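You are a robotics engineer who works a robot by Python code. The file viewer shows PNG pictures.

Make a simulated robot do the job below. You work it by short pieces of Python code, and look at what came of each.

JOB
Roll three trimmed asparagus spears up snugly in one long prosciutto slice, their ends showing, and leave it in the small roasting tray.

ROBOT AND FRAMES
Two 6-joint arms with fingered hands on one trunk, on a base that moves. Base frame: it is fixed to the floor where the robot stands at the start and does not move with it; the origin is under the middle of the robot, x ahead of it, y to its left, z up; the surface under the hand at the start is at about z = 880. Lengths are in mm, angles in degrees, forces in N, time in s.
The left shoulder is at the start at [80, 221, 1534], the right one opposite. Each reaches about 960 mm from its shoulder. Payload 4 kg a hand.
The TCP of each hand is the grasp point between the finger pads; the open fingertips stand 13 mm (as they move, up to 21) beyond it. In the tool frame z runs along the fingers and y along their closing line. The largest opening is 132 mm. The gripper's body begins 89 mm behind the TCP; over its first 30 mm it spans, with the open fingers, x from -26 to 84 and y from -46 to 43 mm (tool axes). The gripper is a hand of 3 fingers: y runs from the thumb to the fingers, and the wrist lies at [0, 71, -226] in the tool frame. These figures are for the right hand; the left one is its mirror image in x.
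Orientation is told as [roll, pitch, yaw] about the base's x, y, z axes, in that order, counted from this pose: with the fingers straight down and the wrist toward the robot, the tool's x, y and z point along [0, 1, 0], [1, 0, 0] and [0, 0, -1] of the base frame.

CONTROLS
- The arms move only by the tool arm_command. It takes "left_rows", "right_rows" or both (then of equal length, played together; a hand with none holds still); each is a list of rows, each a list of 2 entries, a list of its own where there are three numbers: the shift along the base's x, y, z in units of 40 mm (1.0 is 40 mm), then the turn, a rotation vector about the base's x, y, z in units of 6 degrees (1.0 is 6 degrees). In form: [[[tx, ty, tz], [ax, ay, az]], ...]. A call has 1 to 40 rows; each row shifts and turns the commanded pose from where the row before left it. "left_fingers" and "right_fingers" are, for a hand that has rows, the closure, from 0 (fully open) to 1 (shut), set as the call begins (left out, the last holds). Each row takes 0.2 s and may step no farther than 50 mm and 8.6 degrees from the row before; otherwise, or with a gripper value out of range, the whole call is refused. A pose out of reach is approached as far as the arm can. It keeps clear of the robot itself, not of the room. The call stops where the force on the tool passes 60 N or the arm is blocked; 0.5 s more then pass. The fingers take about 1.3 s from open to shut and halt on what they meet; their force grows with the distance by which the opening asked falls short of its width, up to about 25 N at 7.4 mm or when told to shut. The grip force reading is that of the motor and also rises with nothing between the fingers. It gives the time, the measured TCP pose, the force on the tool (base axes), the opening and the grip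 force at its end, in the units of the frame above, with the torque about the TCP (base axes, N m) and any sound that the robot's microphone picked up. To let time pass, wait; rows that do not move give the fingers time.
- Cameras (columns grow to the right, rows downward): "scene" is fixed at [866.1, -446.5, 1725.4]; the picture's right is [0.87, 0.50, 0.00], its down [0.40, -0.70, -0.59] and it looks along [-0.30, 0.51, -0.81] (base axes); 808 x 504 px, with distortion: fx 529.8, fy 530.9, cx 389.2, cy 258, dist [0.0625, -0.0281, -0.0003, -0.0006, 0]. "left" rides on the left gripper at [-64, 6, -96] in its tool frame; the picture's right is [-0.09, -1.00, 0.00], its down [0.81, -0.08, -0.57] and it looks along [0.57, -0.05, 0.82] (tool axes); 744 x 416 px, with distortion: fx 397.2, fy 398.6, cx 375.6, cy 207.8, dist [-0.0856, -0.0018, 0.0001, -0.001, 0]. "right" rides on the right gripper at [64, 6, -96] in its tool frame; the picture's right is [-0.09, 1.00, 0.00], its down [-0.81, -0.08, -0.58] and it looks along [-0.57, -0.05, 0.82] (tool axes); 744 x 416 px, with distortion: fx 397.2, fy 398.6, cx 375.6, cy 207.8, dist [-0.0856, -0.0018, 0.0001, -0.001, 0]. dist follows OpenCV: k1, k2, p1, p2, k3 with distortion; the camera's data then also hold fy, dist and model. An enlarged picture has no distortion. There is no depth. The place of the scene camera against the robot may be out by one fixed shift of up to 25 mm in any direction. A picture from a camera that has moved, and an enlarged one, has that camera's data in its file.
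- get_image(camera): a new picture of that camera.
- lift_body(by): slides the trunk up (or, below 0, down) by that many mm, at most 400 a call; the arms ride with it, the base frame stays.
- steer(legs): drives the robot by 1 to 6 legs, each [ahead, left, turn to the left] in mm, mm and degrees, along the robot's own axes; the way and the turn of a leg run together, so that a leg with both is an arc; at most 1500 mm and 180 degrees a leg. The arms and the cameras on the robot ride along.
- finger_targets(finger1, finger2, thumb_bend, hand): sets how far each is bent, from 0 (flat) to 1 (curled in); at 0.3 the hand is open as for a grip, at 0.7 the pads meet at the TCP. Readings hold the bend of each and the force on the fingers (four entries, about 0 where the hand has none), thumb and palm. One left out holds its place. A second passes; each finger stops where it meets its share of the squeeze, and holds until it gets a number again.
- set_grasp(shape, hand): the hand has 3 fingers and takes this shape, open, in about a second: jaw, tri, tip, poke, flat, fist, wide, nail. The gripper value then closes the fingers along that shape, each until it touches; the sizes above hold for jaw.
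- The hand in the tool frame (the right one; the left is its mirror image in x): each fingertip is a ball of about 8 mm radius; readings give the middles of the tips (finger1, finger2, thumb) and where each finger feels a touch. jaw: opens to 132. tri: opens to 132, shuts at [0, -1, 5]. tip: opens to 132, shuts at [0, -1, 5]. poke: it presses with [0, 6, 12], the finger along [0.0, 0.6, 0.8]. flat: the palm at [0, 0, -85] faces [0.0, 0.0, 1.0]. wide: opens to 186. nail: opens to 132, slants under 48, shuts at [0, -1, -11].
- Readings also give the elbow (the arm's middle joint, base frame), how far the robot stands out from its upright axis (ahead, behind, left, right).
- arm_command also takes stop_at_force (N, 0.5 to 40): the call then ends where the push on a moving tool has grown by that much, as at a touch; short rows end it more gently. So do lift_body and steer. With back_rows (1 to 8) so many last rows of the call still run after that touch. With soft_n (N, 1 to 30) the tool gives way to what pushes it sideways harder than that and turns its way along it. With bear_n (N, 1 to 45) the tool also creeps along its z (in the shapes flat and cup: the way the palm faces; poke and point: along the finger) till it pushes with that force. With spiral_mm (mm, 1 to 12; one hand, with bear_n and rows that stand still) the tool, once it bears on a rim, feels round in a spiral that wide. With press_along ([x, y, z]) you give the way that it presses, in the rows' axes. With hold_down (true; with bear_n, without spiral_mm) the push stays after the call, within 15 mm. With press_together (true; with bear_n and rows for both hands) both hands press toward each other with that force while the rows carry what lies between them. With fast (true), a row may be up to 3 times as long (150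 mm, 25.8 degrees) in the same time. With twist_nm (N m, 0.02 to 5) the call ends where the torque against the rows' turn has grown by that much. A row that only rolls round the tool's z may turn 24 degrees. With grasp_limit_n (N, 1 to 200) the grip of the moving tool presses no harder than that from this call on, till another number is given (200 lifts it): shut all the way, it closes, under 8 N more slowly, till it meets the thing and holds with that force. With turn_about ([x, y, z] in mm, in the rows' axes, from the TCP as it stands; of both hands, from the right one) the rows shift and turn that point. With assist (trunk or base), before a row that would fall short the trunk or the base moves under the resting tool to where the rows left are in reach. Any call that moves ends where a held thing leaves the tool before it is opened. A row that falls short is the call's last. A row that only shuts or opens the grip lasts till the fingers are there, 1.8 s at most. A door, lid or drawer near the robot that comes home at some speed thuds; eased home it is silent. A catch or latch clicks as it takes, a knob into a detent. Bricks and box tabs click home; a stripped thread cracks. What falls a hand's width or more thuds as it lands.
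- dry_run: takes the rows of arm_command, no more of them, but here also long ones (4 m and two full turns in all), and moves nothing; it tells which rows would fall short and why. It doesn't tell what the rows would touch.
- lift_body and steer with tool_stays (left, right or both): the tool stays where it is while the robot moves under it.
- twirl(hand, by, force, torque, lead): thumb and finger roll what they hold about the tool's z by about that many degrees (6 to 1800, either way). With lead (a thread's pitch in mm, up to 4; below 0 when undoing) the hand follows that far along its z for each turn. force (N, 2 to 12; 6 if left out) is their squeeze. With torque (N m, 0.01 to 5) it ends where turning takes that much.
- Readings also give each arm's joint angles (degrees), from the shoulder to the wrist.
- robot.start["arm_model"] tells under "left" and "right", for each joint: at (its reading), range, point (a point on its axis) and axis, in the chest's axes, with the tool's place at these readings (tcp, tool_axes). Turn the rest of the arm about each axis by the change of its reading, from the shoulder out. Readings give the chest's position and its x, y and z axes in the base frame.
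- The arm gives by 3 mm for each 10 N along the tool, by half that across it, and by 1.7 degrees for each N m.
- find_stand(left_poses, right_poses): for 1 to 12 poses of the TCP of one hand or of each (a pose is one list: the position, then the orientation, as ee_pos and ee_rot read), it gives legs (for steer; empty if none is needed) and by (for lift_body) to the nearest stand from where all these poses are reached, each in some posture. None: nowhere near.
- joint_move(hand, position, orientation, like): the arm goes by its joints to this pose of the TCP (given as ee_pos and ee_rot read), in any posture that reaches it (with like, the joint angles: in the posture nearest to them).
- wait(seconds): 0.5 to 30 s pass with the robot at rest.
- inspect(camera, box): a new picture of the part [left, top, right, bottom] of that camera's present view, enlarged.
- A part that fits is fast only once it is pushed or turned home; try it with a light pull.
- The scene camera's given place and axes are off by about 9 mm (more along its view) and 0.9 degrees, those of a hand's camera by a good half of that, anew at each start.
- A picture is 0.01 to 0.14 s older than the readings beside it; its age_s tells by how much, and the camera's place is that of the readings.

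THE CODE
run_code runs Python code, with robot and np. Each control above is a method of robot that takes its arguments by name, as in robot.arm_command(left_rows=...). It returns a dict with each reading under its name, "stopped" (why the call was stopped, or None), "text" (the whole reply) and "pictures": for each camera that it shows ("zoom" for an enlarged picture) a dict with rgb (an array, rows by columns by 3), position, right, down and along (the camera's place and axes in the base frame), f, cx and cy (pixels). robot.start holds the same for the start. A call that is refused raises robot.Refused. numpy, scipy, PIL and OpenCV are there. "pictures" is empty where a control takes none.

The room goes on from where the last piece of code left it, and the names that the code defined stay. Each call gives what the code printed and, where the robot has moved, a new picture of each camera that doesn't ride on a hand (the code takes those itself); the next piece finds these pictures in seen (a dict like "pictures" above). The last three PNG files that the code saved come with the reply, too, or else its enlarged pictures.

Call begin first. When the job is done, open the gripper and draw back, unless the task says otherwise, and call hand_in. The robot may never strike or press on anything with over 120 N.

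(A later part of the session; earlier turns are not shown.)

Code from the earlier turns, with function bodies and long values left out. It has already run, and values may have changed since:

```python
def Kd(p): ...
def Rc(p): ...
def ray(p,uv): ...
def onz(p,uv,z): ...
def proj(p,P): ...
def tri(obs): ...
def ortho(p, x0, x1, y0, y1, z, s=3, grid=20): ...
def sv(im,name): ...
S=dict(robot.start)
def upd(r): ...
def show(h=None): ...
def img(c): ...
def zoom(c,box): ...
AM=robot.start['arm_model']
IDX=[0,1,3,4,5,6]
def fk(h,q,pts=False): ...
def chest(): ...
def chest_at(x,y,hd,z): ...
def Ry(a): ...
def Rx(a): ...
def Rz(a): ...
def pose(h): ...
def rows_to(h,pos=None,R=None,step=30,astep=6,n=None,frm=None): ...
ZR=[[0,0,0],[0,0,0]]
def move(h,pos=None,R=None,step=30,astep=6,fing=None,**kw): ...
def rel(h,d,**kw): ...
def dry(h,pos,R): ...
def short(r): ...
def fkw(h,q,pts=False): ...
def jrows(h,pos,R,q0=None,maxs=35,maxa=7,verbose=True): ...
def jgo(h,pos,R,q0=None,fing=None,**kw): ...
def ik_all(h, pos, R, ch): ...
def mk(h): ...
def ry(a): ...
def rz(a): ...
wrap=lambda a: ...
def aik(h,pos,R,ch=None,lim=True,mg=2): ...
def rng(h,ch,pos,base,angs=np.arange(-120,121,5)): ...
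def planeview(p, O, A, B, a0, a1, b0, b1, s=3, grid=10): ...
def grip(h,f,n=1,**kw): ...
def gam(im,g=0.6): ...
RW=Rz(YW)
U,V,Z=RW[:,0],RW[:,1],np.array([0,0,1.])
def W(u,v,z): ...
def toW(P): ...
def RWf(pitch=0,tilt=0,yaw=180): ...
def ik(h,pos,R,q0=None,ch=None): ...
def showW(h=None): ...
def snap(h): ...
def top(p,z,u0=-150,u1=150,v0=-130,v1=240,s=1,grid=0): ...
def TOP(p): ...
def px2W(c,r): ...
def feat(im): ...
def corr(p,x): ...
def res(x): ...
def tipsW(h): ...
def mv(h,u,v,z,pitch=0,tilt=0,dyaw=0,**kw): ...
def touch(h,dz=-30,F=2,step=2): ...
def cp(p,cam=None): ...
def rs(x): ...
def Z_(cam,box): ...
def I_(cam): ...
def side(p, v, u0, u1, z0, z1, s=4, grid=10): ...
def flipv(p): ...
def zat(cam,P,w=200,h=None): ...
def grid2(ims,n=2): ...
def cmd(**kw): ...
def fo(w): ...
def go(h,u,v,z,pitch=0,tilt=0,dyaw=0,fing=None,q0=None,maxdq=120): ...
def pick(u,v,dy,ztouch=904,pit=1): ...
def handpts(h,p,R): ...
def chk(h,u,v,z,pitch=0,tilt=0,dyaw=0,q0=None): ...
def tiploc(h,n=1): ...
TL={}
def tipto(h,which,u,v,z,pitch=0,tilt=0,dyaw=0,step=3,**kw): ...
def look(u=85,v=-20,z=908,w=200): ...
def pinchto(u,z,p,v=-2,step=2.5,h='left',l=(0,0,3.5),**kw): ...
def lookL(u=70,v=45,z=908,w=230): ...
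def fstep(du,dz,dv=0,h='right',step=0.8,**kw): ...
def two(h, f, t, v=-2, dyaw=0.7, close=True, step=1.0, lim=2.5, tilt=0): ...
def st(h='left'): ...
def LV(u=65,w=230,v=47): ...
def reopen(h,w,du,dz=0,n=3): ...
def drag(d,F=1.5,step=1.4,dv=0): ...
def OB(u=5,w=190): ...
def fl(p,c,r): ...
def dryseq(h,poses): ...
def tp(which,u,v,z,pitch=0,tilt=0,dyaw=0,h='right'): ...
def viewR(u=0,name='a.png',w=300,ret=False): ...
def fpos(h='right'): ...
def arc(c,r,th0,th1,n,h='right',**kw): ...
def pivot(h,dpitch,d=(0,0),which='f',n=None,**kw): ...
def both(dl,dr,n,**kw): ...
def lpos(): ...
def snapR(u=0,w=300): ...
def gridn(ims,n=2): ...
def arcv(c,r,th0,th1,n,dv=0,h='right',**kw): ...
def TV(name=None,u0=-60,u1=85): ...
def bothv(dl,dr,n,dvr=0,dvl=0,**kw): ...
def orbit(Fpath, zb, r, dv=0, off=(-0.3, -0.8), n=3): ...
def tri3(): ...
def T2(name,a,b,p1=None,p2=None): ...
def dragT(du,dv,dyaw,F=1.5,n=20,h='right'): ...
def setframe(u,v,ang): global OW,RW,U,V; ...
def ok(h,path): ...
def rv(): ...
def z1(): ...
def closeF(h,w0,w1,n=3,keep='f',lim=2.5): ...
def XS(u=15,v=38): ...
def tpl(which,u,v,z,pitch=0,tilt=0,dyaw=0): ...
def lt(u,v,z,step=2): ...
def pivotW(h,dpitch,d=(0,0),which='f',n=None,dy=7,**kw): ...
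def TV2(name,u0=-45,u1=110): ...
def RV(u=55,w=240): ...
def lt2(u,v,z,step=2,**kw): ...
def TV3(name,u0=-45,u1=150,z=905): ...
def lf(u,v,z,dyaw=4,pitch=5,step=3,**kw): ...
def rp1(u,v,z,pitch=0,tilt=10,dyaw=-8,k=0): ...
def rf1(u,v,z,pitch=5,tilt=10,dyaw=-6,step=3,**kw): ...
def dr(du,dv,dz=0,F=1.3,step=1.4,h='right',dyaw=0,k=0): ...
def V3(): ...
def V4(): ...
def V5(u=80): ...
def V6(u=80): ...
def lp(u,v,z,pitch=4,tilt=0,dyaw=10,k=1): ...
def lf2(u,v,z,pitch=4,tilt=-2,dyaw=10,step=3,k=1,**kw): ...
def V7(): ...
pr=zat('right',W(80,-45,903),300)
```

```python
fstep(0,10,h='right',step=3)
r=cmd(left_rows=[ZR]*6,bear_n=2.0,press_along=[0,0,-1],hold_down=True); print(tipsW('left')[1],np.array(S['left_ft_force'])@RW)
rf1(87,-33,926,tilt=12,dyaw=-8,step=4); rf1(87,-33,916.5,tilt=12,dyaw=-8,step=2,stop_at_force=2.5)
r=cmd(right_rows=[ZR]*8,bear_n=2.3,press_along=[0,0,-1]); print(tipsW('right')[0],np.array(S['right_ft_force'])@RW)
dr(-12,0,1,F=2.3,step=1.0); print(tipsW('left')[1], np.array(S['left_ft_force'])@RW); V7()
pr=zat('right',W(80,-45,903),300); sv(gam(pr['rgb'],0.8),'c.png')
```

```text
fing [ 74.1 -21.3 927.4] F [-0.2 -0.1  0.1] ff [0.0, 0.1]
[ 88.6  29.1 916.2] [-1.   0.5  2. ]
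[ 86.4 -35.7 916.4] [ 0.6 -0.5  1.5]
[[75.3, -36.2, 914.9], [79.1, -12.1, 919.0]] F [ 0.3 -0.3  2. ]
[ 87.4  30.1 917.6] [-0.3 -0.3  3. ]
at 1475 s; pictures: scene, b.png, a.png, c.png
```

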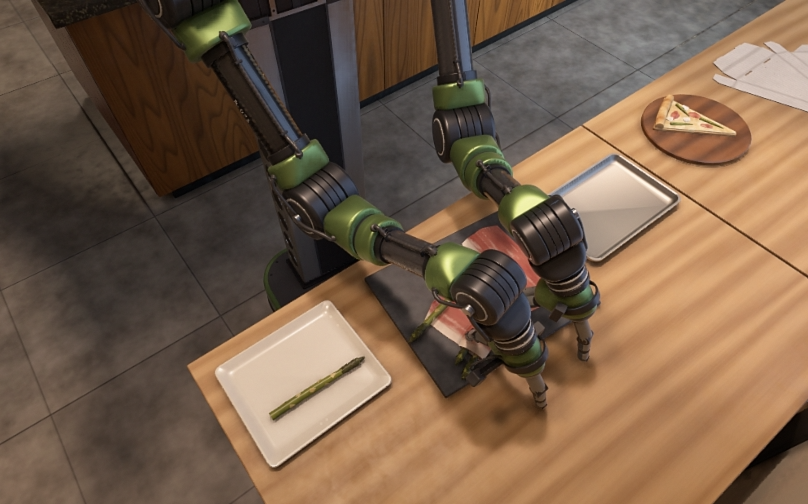

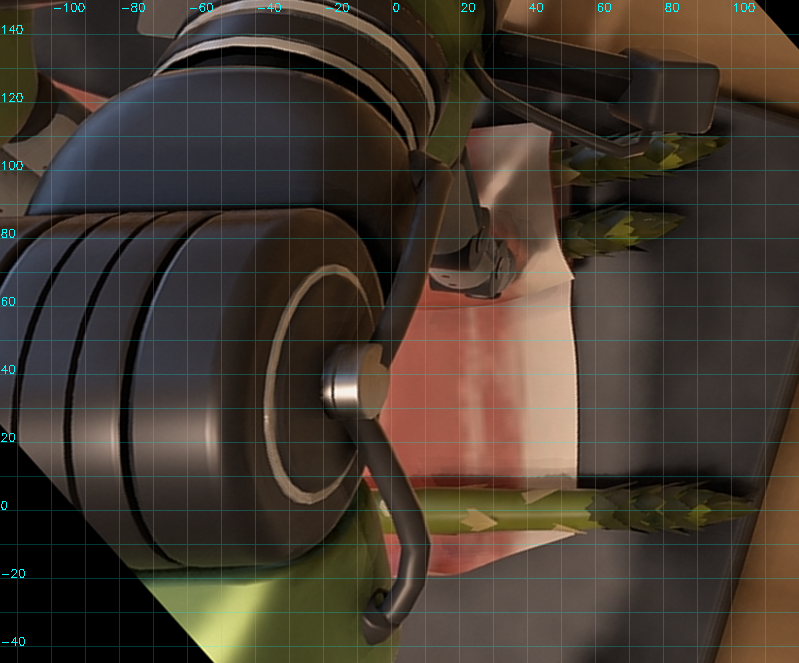

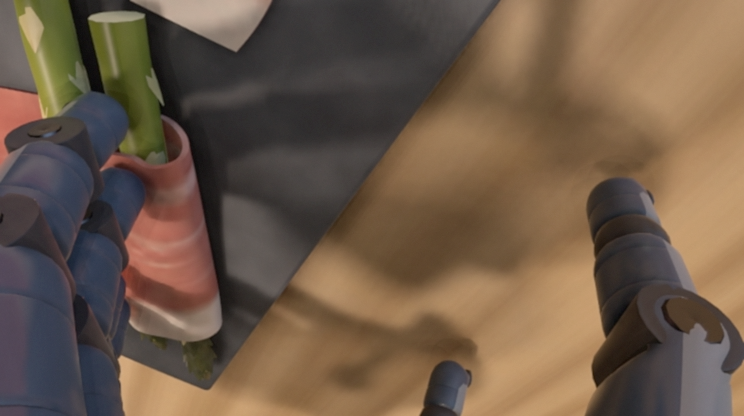

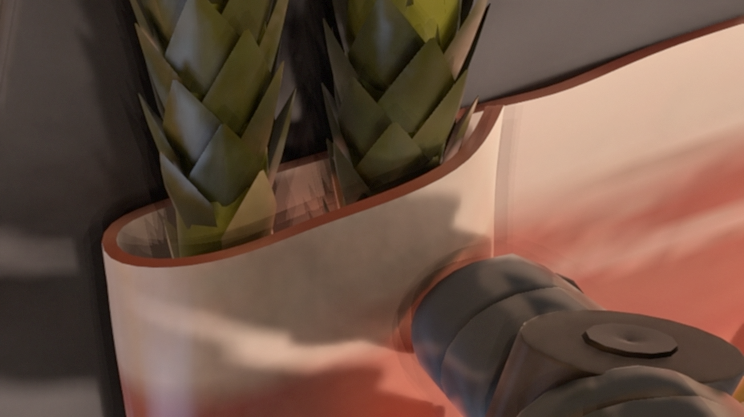

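```python
dr(-10,0,-1.5,F=2.3,step=1.0); print(tipsW('left')[1], np.array(S['left_ft_force'])@RW); V7()
pr=zat('right',W(75,-45,903),300); sv(gam(pr['rgb'],0.8),'c.png')
```

```text
[[64.5, -34.4, 912.4], [68.4, -10.3, 916.4]] F [ 0.4 -0.   0.1]
[ 87.5  29.4 916.5] [0.7 0.  2.5]
at 1478 s; pictures: scene, b.png, a.png, c.png
```

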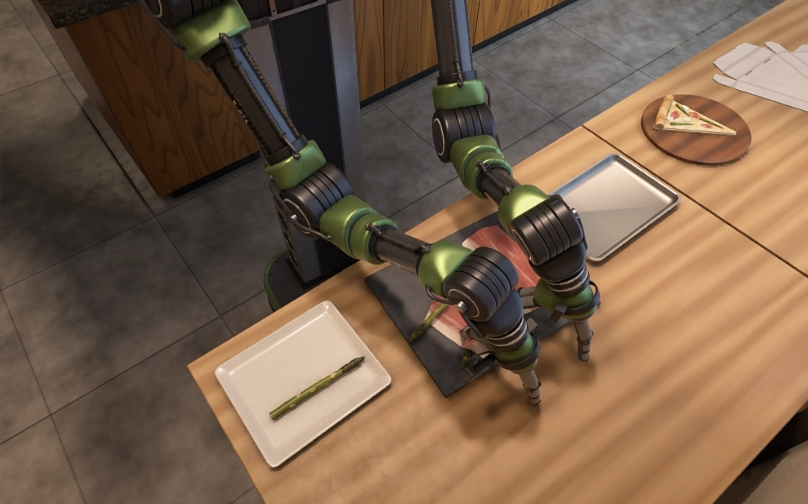

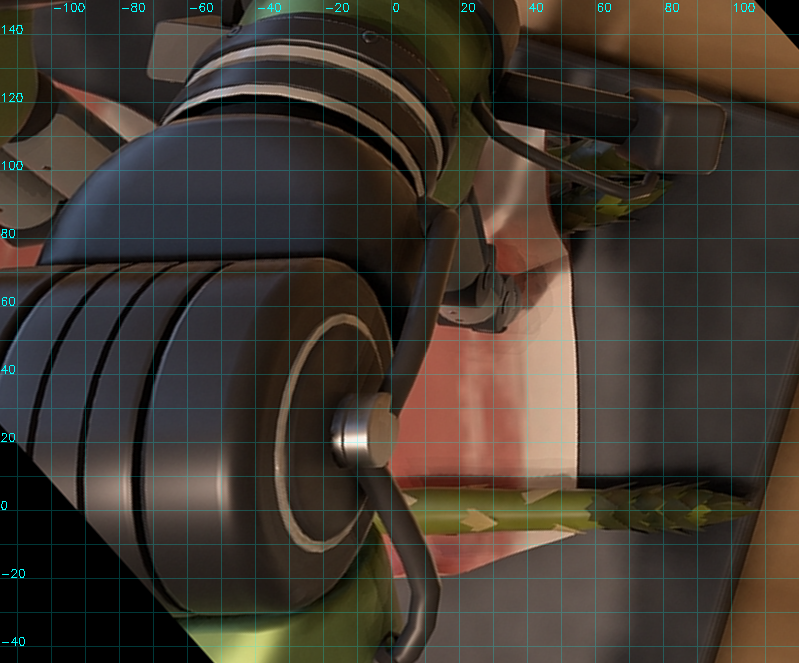

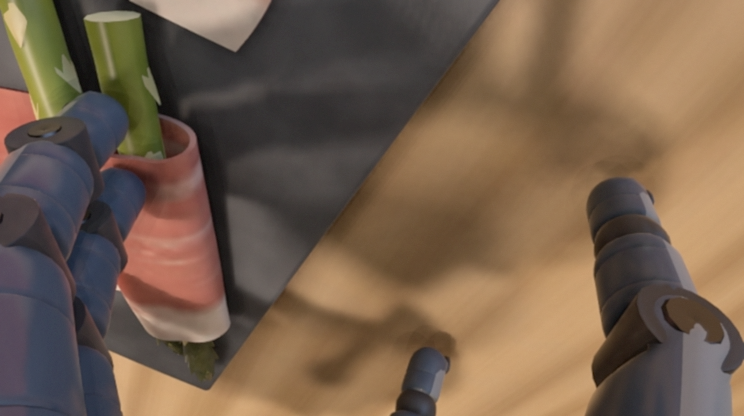

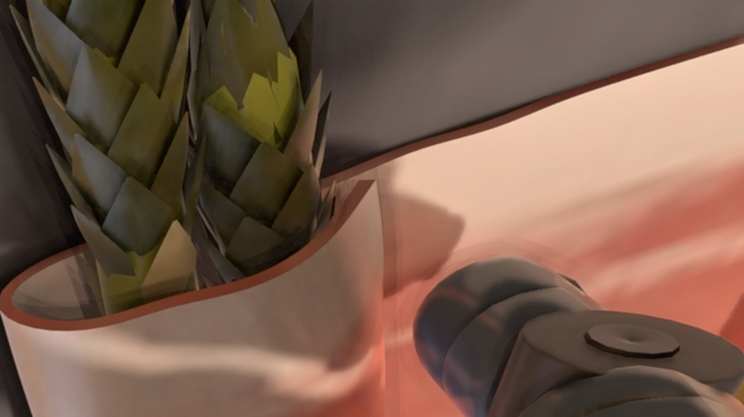

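```python
fstep(-2,18,h='right',step=3)
move('right',W(100,-105,985),RWf(-4,20,180-15),step=15)
mv('right',60,-140,940,-10,35,-20,step=12)
fstep(0,12,h='left',step=2.5)
mv('left',95,115,965,0,-18,8,step=15)
mv('left',50,160,930,0,-42,8,step=10)
V5(75)
```

```text
fing [ 64.6 -22.5 931.2] F [0.2 0.1 0.7] ff [0.0, 0.1]
fing [ 85.9  40.2 927.6] F [ 0.9  0.8 -0.2] ff [0.0, 0.0]
at 1491 s; pictures: scene, a.png, b.png, c.png
```

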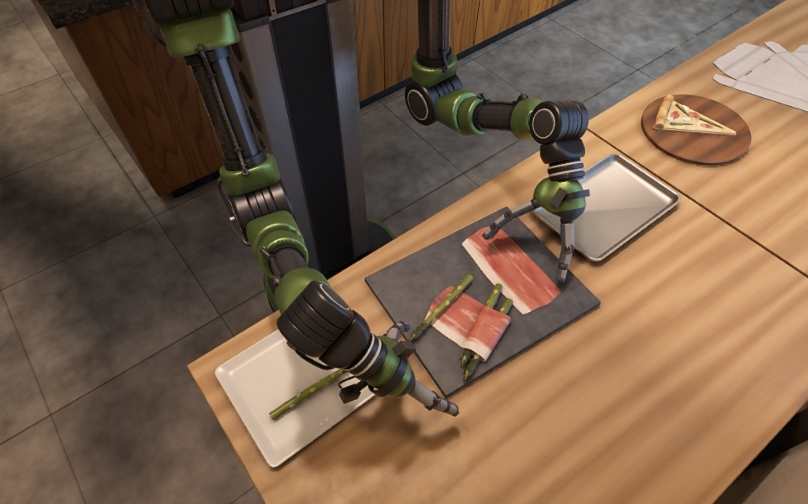

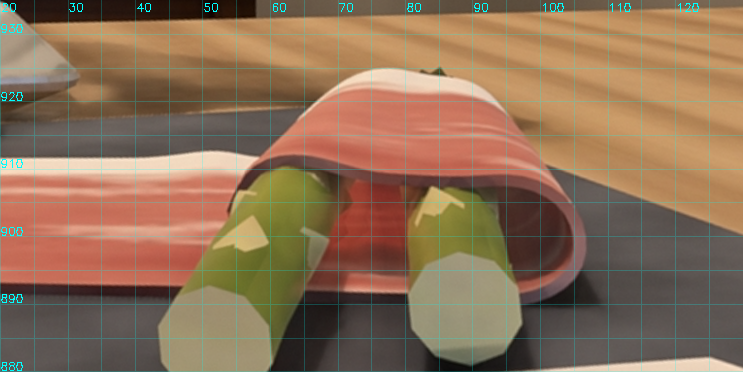

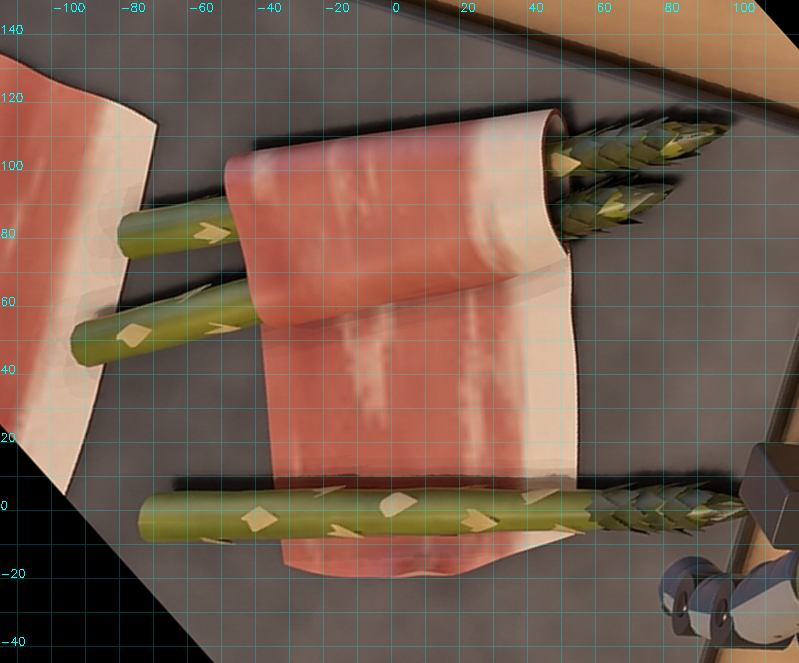

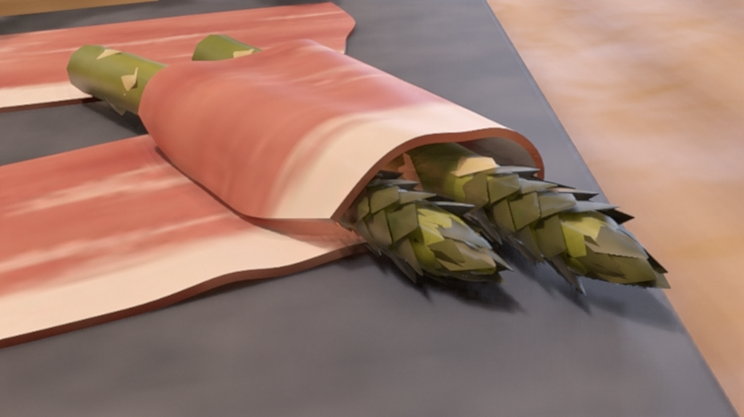

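```python
mv('left',95,115,965,0,-18,12,step=15)
lf(81,-2,940,14,pitch=5,step=15); lf(81,-2,924,14,pitch=5,step=5); lf(81,-2,916.5,14,pitch=5,step=2,stop_at_force=2.5)
r=cmd(left_rows=[ZR]*8,bear_n=2.2,press_along=[0,0,-1]); print(tipsW('left')[:2],np.array(S['left_ft_force'])@RW)
def seg(d,dz,yaw,F=2.2,h='left',step=1.2,dyaw=0):
    a=np.radians(yaw); return dr(-d*np.cos(a),-d*np.sin(a),dz,F=F,step=step,h=h,k=None,dyaw=dyaw)
seg(9,2.0,12); seg(9,0.7,12)
def V8(u=70):
    TV3('b.png'); p=zat('right',W(u,-48,903),260); sv(gam(flipv(p),0.8),'c.png'); pl=I_('left'); sv(gam(pl['rgb'],0.8),'a.png')
V8()
```

```text
[[ 77.   10.6 916.5]
 [ 83.  -12.2 916.2]] [-0.7  0.3  0.8]
[[68.4, 8.0, 919.0], [74.4, -14.8, 918.7]] F [-0.5  0.1  1.5]
[[61.3, 7.7, 918.1], [66.6, -15.9, 917.8]] F [ 0.3 -0.4  1.1]
at 1503 s; pictures: scene, b.png, c.png, a.png
```

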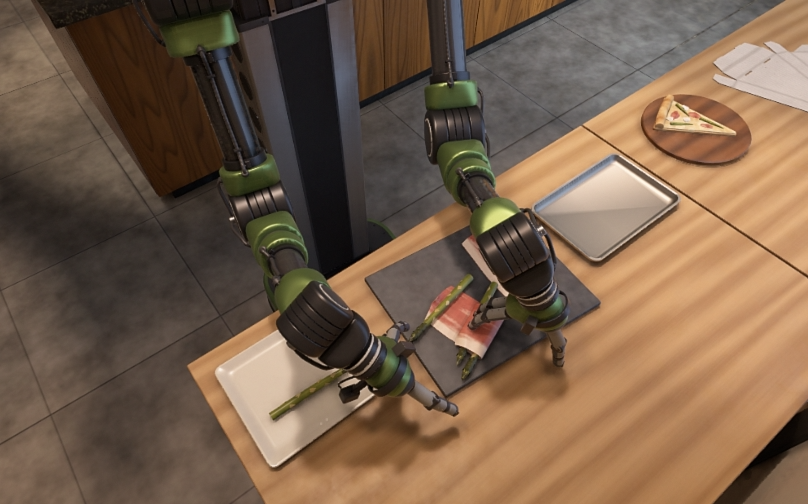

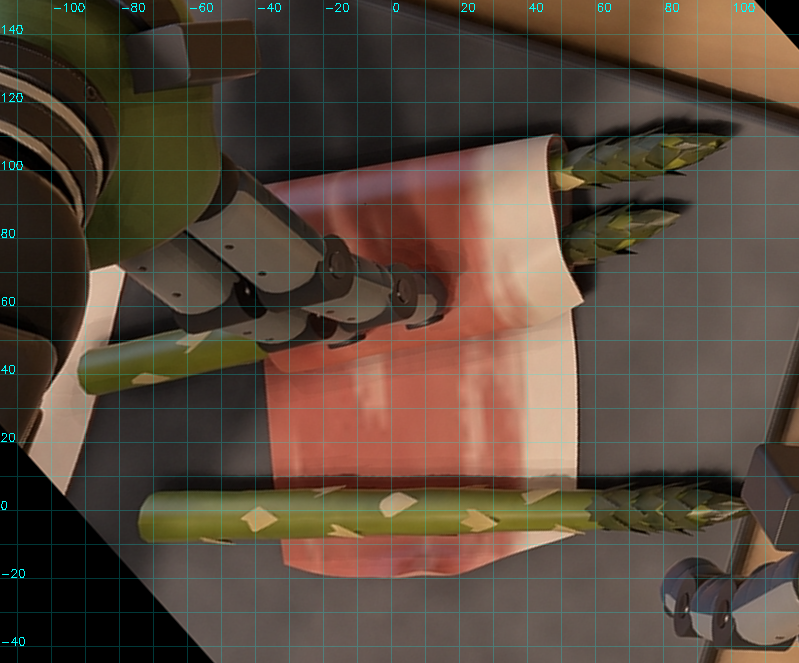

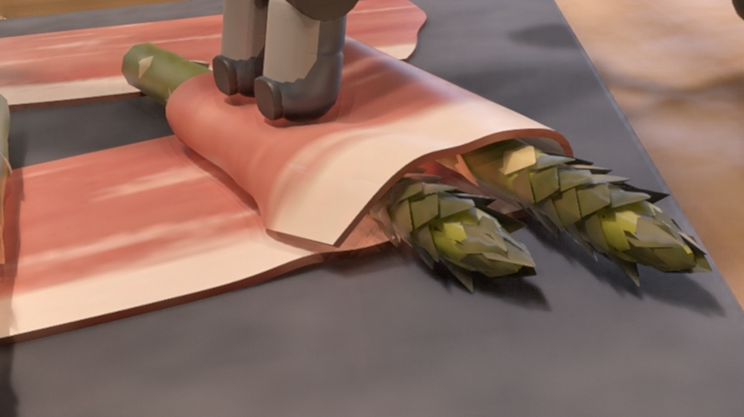

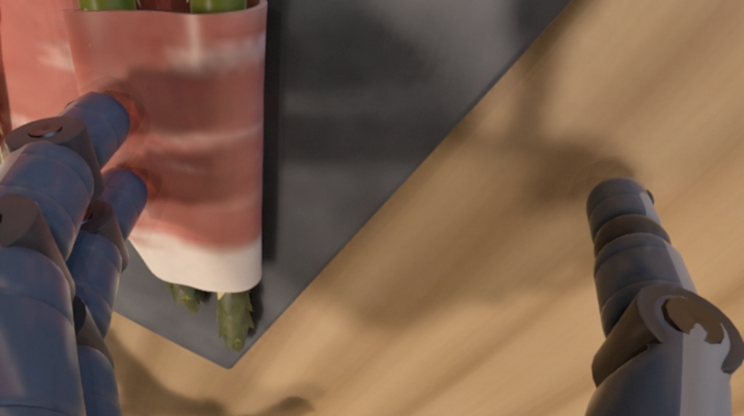

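```python
seg(9,-1.0,12,F=2.4); V8(62)
```

```text
[[51.0, 4.4, 916.8], [57.0, -19.0, 916.2]] F [0.1 0.6 1.8]
at 1506 s; pictures: scene, b.png, c.png, a.png
```

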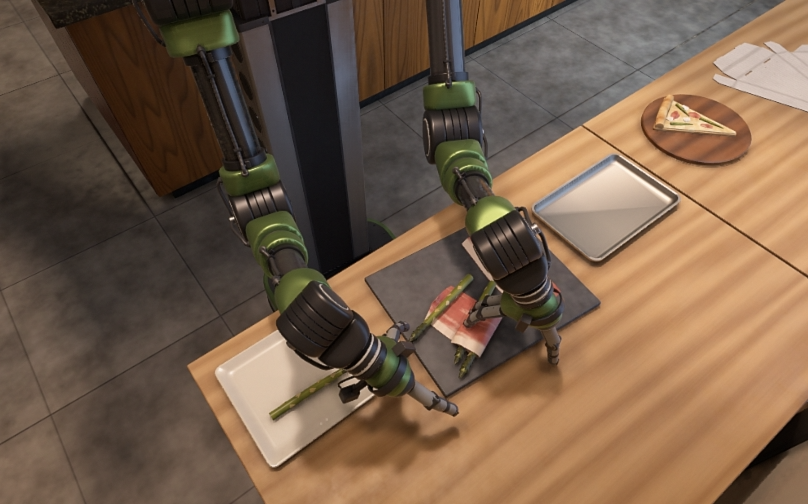

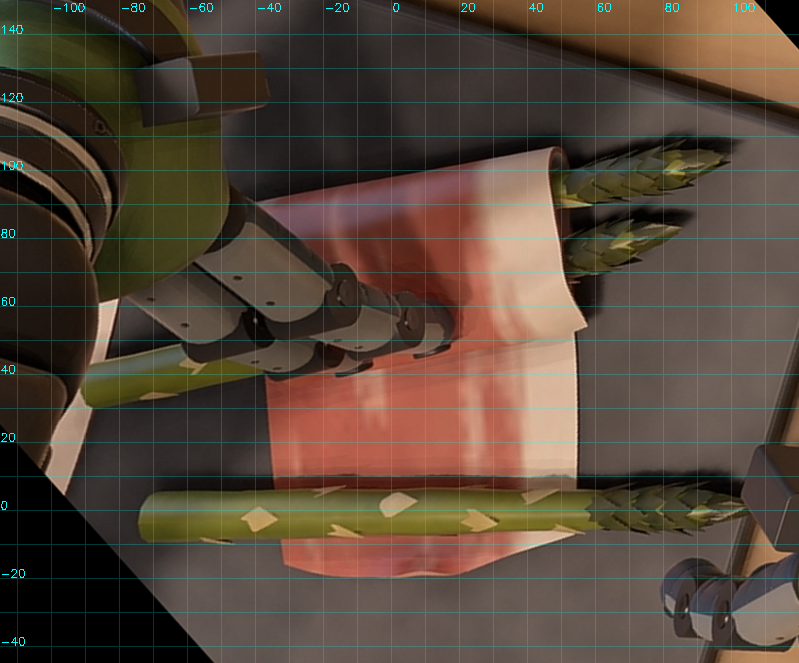

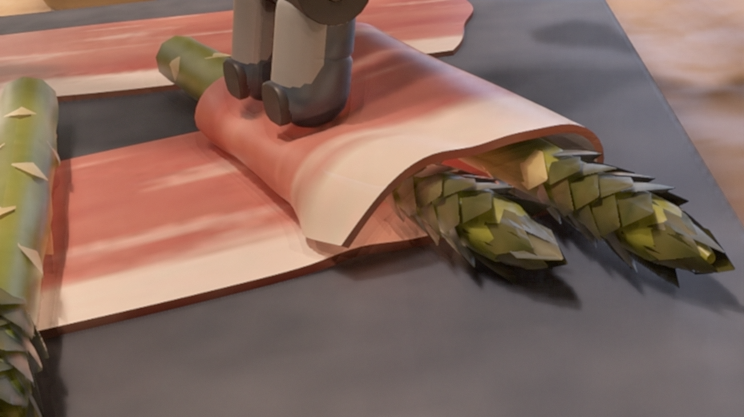

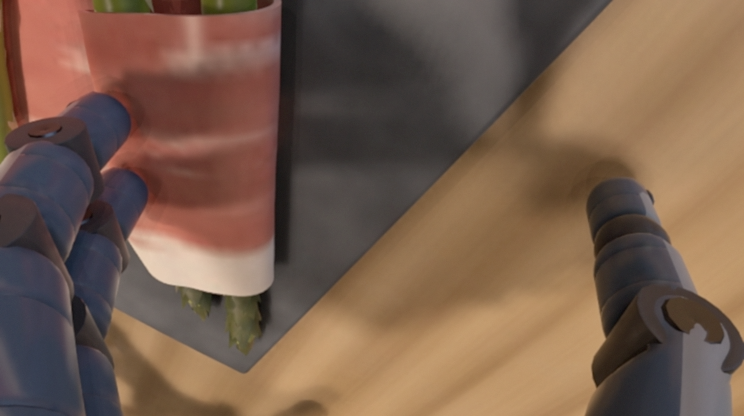

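```python
def rt(u,v,z,pitch=-2,tilt=12,dyaw=-10,step=3,**kw): return move('right',*tp('t',u,v,z,pitch,tilt,dyaw),step=step,astep=5,**kw)
path=[(W(20,-130,975),RWf(-6,25,180-15)),tp('t',78,-75,950,-2,15,-10),tp('t',78,-42,930,-2,12,-10),tp('t',78,-42,914,-2,12,-10),tp('t',45,-46,914,-2,12,-10)]
print(ok('right',path))
P,R=path[3]; print([toW(P+R@np.array(t)) for t in TL['right']], toW(P+R@np.array([0,71,-226])), aik('right',P,R))
p,R=pose('left'); print(toW(p+R@np.array([0,71,-226])))
```

```text
(7, 'every row is in reach')
[array([-71.9, -26.7, 911. ]), array([-67.9,  -3.2, 915.6]), array([ 78., -42., 914.])] [ -74.9  -64.3 1139.3] [array([ -15.7,    9.5,    0. ,  114.2,    2.9,  -82. , -165.3])]
[  78.5   -5.6 1146.7]
at 1506 s; pictures: scene
```

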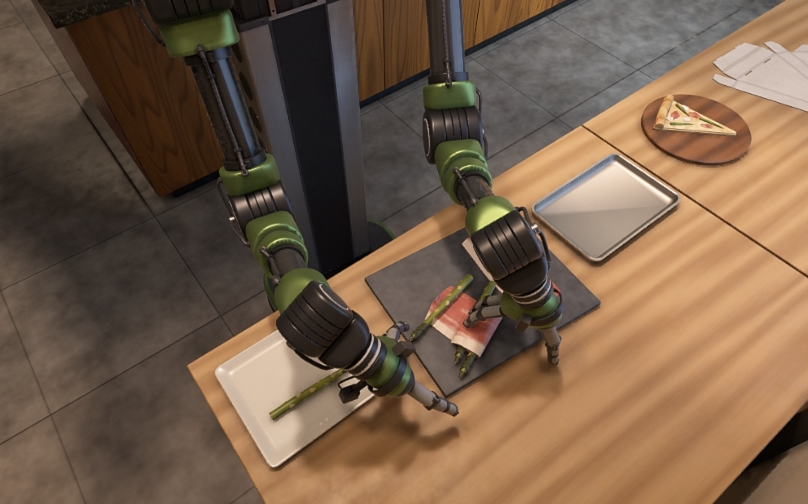

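```python
move('right',*path[0],step=15)
rt(78,-75,945,tilt=15,step=12); rt(78,-42,928,tilt=15,step=5,stop_at_force=3); rt(78,-42,915.5,tilt=15,step=2,stop_at_force=2.5)
r=cmd(right_rows=[ZR]*9,bear_n=2.0,press_along=[0,0,-1],hold_down=True); print(tipsW('right')[2],np.array(S['right_ft_force'])@RW)
pl=I_('left'); sv(gam(pl['rgb'],0.8),'a.png'); TV3('b.png'); pr=I_('right'); sv(gam(pr['rgb'],0.8),'c.png')
```

```text
[ 78.8 -42.1 915.3] [ 0.4 -1.1  2.3]
at 1516 s; pictures: scene, a.png, b.png, c.png
```

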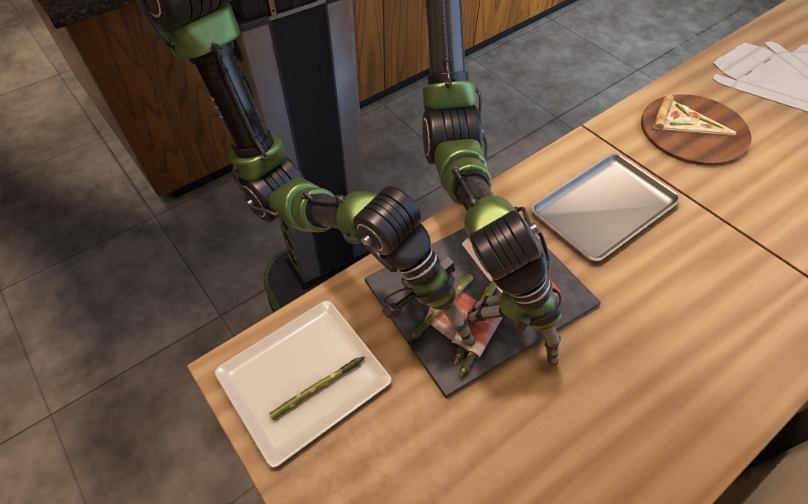

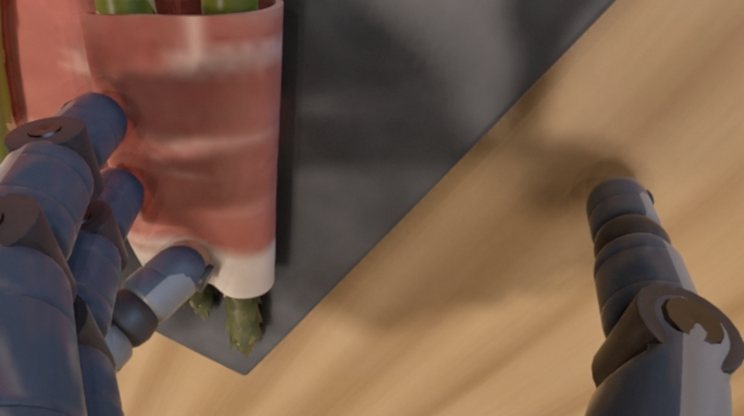

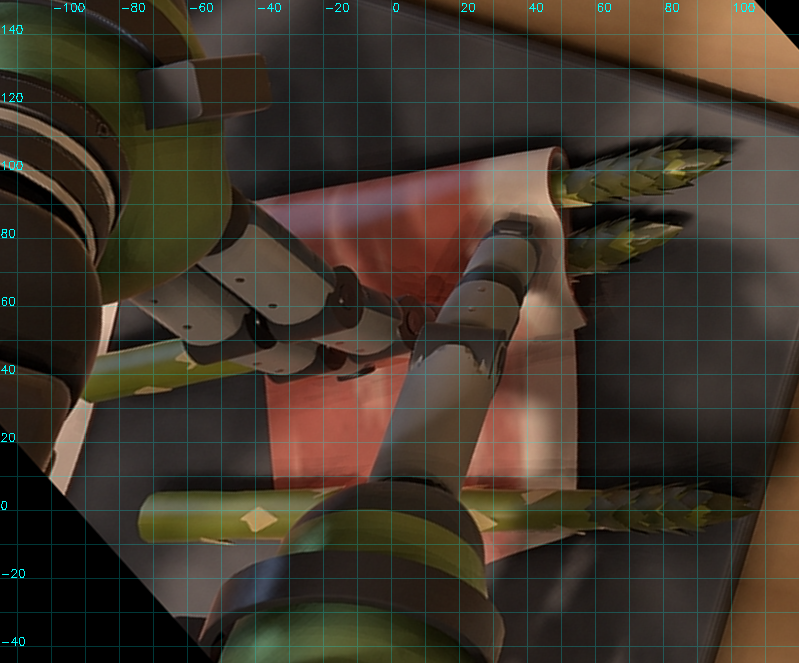

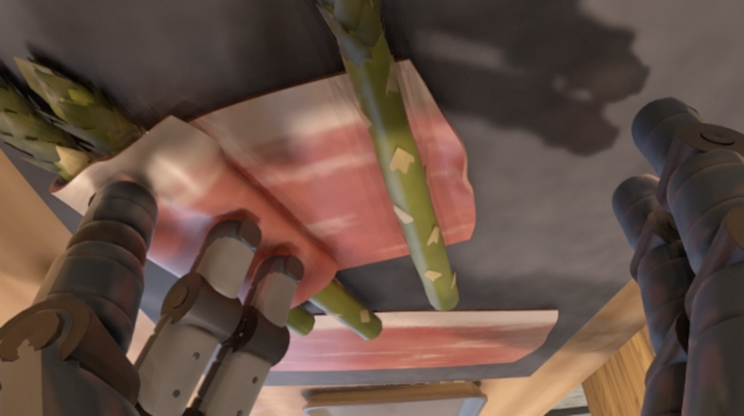

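```python
fstep(0,9,dv=3,h='left',step=2); fstep(-2,22,dv=40,h='left',step=8)
mv('left',85,120,965,0,-18,12,step=15)
mv('left',32,160,930,0,-42,12,step=10)
def V9(u=60):
    sv(XS(u,42),'a.png'); TV3('b.png'); pr=zat('right',W(u,-30,903),330); sv(gam(flipv(pr),0.8),'c.png')
V9()
```

```text
fing [ 54.9  -5.4 925.1] F [-1.5  0.9  0.3] ff [0.0, 0.0]
fing [ 51.7  38.5 947. ] F [-0.9 -1.  -0.4] ff [0.1, 0.0]
at 1524 s; pictures: scene, a.png, b.png, c.png
```

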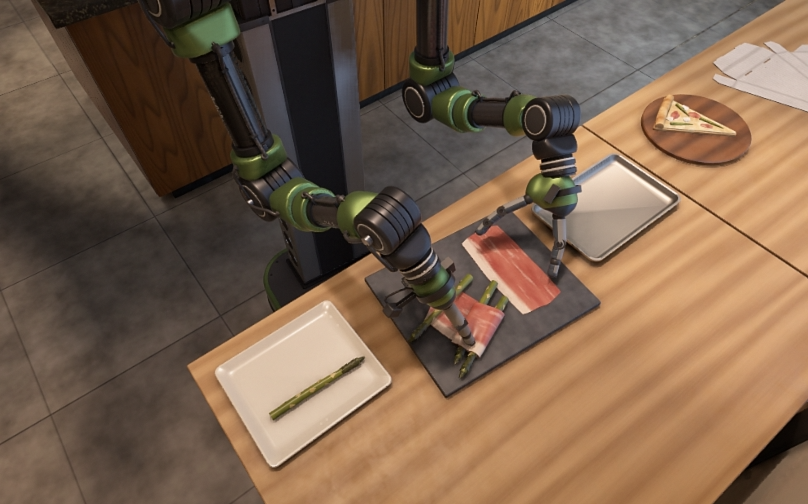

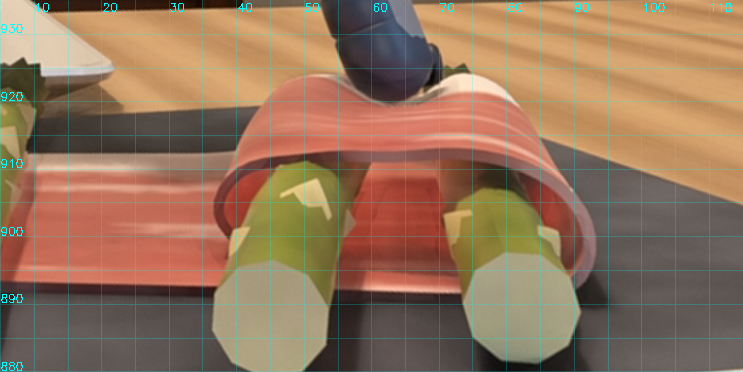

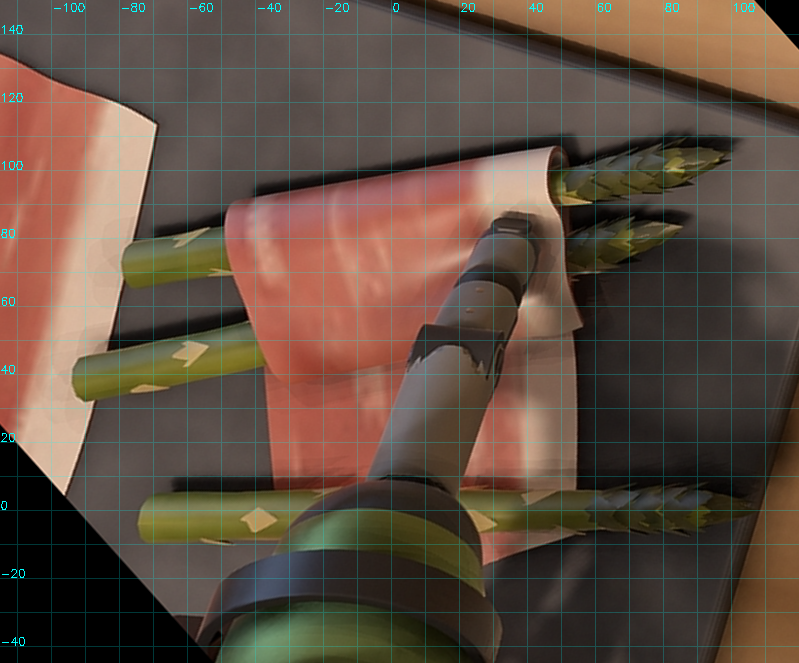

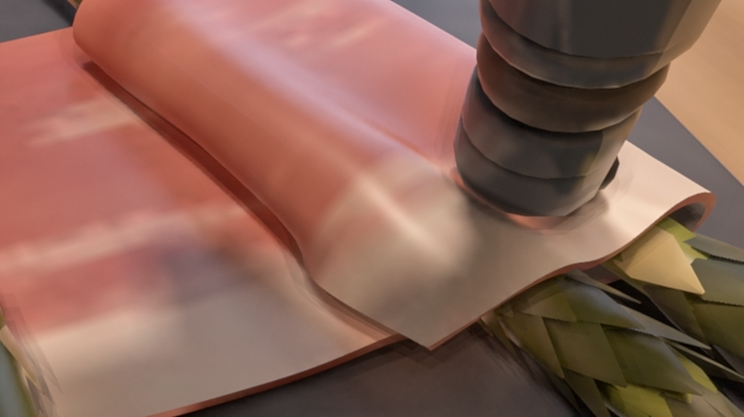

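```python
def segt(d,dz,yaw,F=2.2,step=1.2):
    a=np.radians(yaw); n=max(2,int(np.ceil(d/step)))
    r=cmd(right_rows=[[list((-U*d*np.cos(a)-V*d*np.sin(a)+Z*dz)/n/40),[0,0,0]]]*n,bear_n=F,press_along=[0,0,-1],hold_down=True)
    print(tipsW('right')[2].round(1),(np.array(S['right_ft_force'])@RW).round(1))
segt(9,1.8,6); segt(9,0.6,6); V9(55)
```

```text
[ 71.  -40.9 916.2] [ 1.5 -0.5  1.6]
[ 61.  -43.3 915.9] [ 0.4 -1.3  0.7]
at 1528 s; pictures: scene, a.png, b.png, c.png
```

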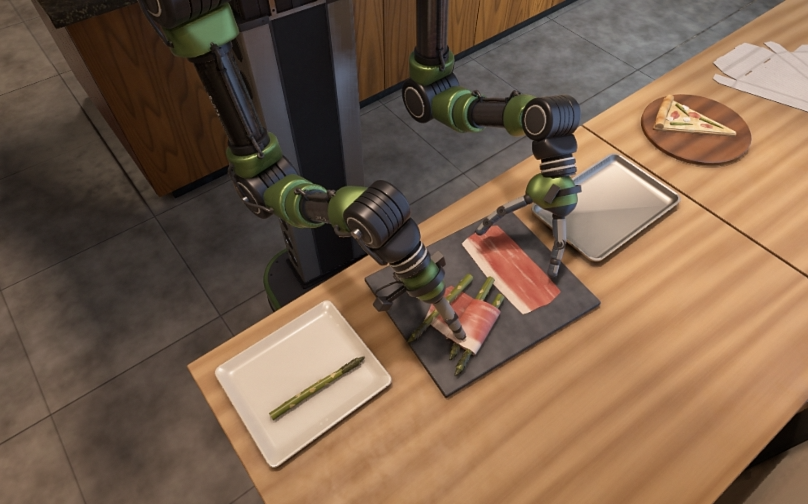

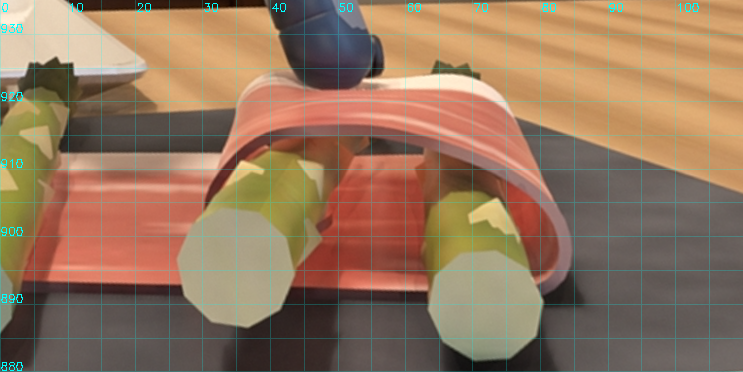

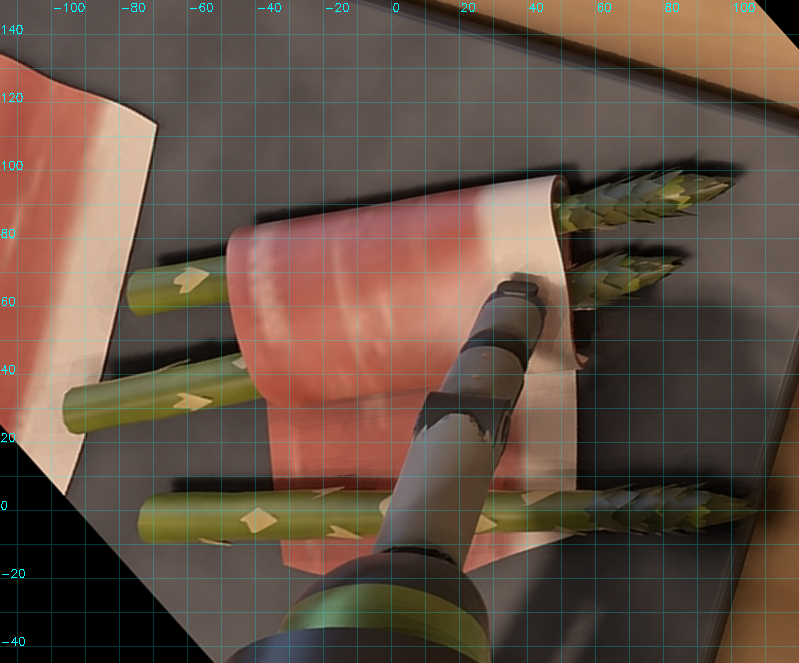

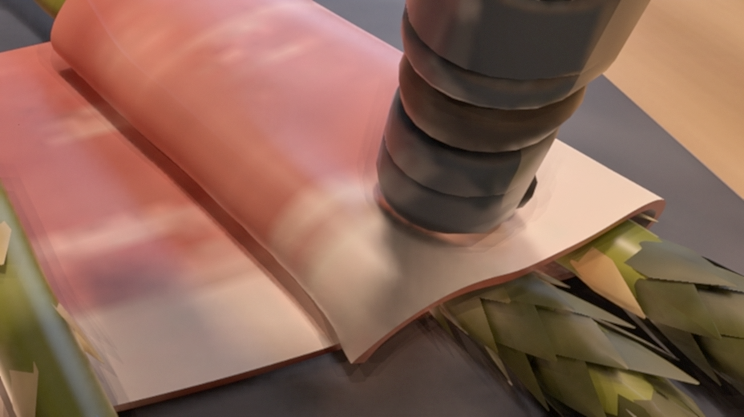

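```python
segt(8,-1.2,6)
fstep(0,6,h='right',step=1.0); fstep(0,25,dv=-15,h='right',step=5)
move('right',W(20,-125,975),RWf(-6,25,180-15),step=15)
mv('right',40,-140,940,-10,35,-20,step=12)
V5(55)
```

```text
[ 53.3 -44.7 915.2] [ 0.5 -1.3  1.8]
fing [-95.1 -18.  922.7] F [-0.8 -0.1 -0.1] ff [0.0, 0.0]
fing [-93.9 -33.7 947.2] F [ 0.1  0.1 -0.4] ff [0.0, 0.0]
at 1537 s; pictures: scene, a.png, b.png, c.png
```

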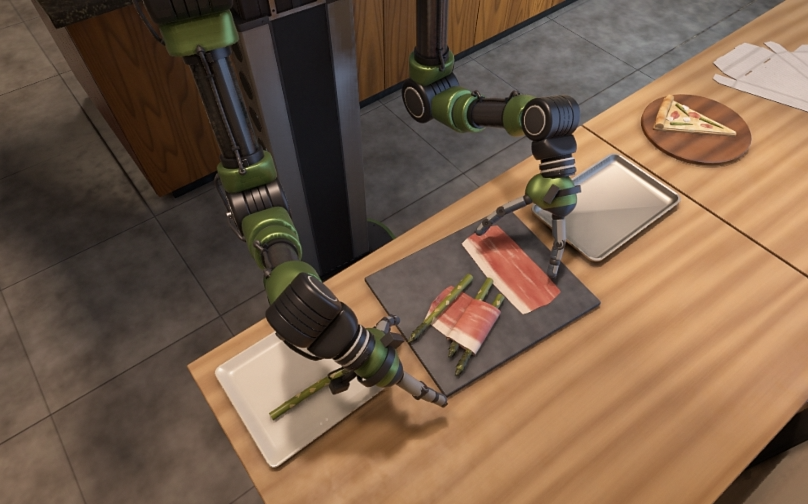

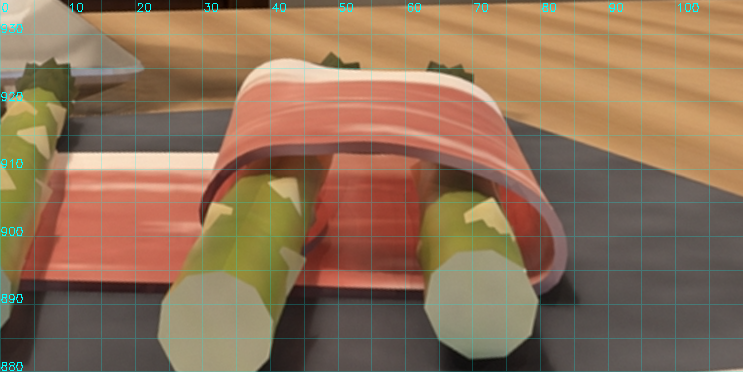

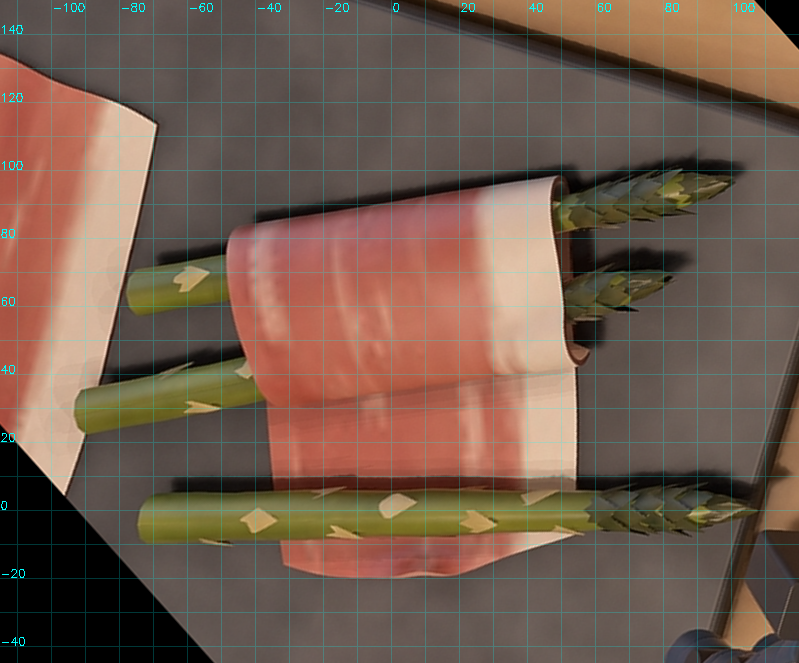

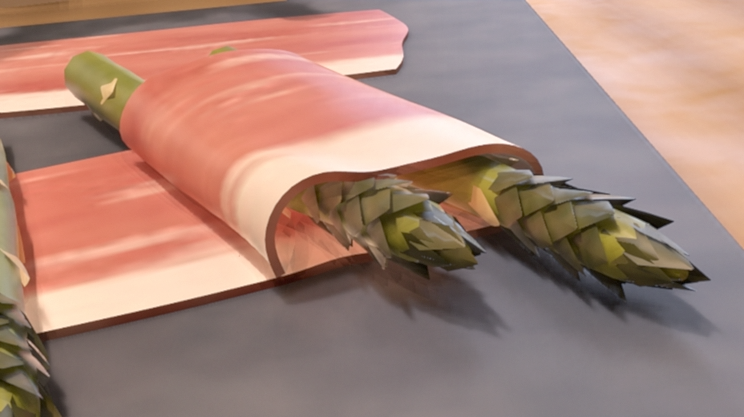

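```python
c,C=chest(); print(c,C.round(2), toW(c))
print(np.array(AM['right']['range'])[IDX], np.array(AM['left']['range'])[IDX])
print({k:S[k] for k in S if 'stand' in k or 'reach' in k or 'base' in k})
for side_,fw in [(0,0),(-60,0),(-100,0),(-140,0),(-100,-30)]:
    ch=(c+C[:,1]*side_+C[:,0]*fw,C)
    print(side_,fw)
    for nm,h,P,R in [('Rgrip','right',W(62,4,910),RWf(0,0,190)),('Rgrip0','right',W(0,0,910),RWf(0,0,195)),('Robs','right',W(40,-140,940),RWf(-10,35,170)),('Lins0','left',W(30,225,920),RWf(0,-10,190)),('Lins1','left',W(55,75,920),RWf(0,-10,190)),('Lobs','left',W(32,160,930),RWf(0,-42,192)),('Ldrag','left',W(140,10,920),RWf(5,0,194)),('Lpick','left',W(0,54,910),RWf(0,-10,180))]:
        print('  ',nm,[q[IDX].round(0).tolist() for q in aik(h,P,R,ch)])
```

```text
[ 261.2  283.9 1346.3] [[ 0.9  0.5  0. ]
 [-0.5  0.9 -0. ]
 [-0.   0.   1. ]] [-490.1  169.5 1346.3]
[[-107.  107.]
 [ -66.  124.]
 [   2.  147.]
 [-164.  164.]
 [-115.  115.]
 [-172.  172.]] [[-107.  107.]
 [ -66.  124.]
 [   2.  147.]
 [-164.  164.]
 [-115.  115.]
 [-172.  172.]]
{'stands out': [685.0, 290.0, 300.0, 346.0], 'right hand out of reach, approached as far as the arm can': 'row 3 (row 3: the arm would meet the other arm; short by 3.0 mm and 3.0 degrees)'}
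0 0
   Rgrip []
   Rgrip0 []
   Robs [[9.0, 16.0, 101.0, -140.0, 78.0, 1.0]]
   Lins0 [[-3.0, 0.0, 126.0, -11.0, -88.0, -151.0]]
   Lins1 [[-21.0, 13.0, 110.0, -21.0, -89.0, -136.0], [-21.0, 13.0, 110.0, 159.0, 89.0, 44.0]]
   Lobs [[5.0, -4.0, 124.0, 17.0, -74.0, -140.0]]
   Ldrag [[-23.0, 35.0, 75.0, -28.0, -89.0, -132.0], [-23.0, 35.0, 75.0, 152.0, 89.0, 48.0]]
   Lpick [[-27.0, 7.0, 115.0, -20.0, -86.0, -139.0], [-27.0, 7.0, 115.0, 160.0, 86.0, 41.0]]
-60 0
   Rgrip []
   Rgrip0 []
   Robs [[2.0, 15.0, 102.0, -145.0, 74.0, 7.0]]
   Lins0 [[7.0, 0.0, 126.0, -4.0, -87.0, -159.0]]
   Lins1 [[-13.0, 11.0, 113.0, -17.0, -88.0, -142.0]]
   Lobs [[15.0, -2.0, 122.0, 25.0, -77.0, -148.0], [15.0, -2.0, 122.0, -155.0, 77.0, 32.0]]
   Ldrag [[-18.0, 32.0, 81.0, -26.0, -89.0, -138.0], [-18.0, 32.0, 81.0, 154.0, 89.0, 42.0]]
   Lpick [[-19.0, 4.0, 120.0, -15.0, -85.0, -146.0]]
-100 0
   Rgrip []
   Rgrip0 []
   Robs [[-3.0, 15.0, 102.0, 32.0, -71.0, -170.0], [-3.0, 15.0, 102.0, -148.0, 71.0, 10.0]]
   Lins0 [[14.0, 2.0, 125.0, -0.0, -87.0, -164.0]]
   Lins1 [[-8.0, 10.0, 114.0, -14.0, -87.0, -147.0]]
   Lobs [[22.0, -1.0, 120.0, 29.0, -79.0, -153.0], [22.0, -1.0, 120.0, -151.0, 79.0, 27.0]]
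   Ldrag [[-14.0, 30.0, 84.0, -24.0, -88.0, -142.0], [-14.0, 30.0, 84.0, 156.0, 88.0, 38.0]]
   Lpick [[-13.0, 2.0, 121.0, -11.0, -84.0, -151.0]]
-140 0
   Rgrip []
   Rgrip0 []
   Robs [[-8.0, 16.0, 101.0, 28.0, -69.0, -166.0], [-8.0, 16.0, 101.0, -152.0, 69.0, 14.0]]
   Lins0 [[20.0, 3.0, 123.0, 4.0, -86.0, -169.0]]
   Lins1 [[-2.0, 9.0, 115.0, -10.0, -86.0, -151.0]]
   Lobs [[27.0, 2.0, 117.0, 32.0, -81.0, -158.0], [27.0, 2.0, 117.0, -148.0, 81.0, 22.0]]
   Ldrag [[-10.0, 29.0, 86.0, -22.0, -87.0, -145.0], [-10.0, 29.0, 86.0, 158.0, 87.0, 35.0]]
   Lpick [[-6.0, 1.0, 122.0, -7.0, -83.0, -156.0]]
-100 -30
   Rgrip []
   Rgrip0 []
   Robs [[-3.0, 19.0, 96.0, -147.0, 70.0, 9.0]]
   Lins0 [[13.0, 6.0, 120.0, -1.0, -86.0, -163.0]]
   Lins1 [[-7.0, 14.0, 109.0, -13.0, -85.0, -147.0]]
   Lobs [[20.0, 3.0, 115.0, 28.0, -78.0, -152.0], [20.0, 3.0, 115.0, -152.0, 78.0, 28.0]]
   Ldrag [[-13.0, 35.0, 76.0, -24.0, -85.0, -141.0], [-13.0, 35.0, 76.0, 156.0, 85.0, 39.0]]
   Lpick [[-12.0, 7.0, 116.0, -11.0, -83.0, -151.0]]
at 1537 s; pictures: none, as the robot has not moved
```

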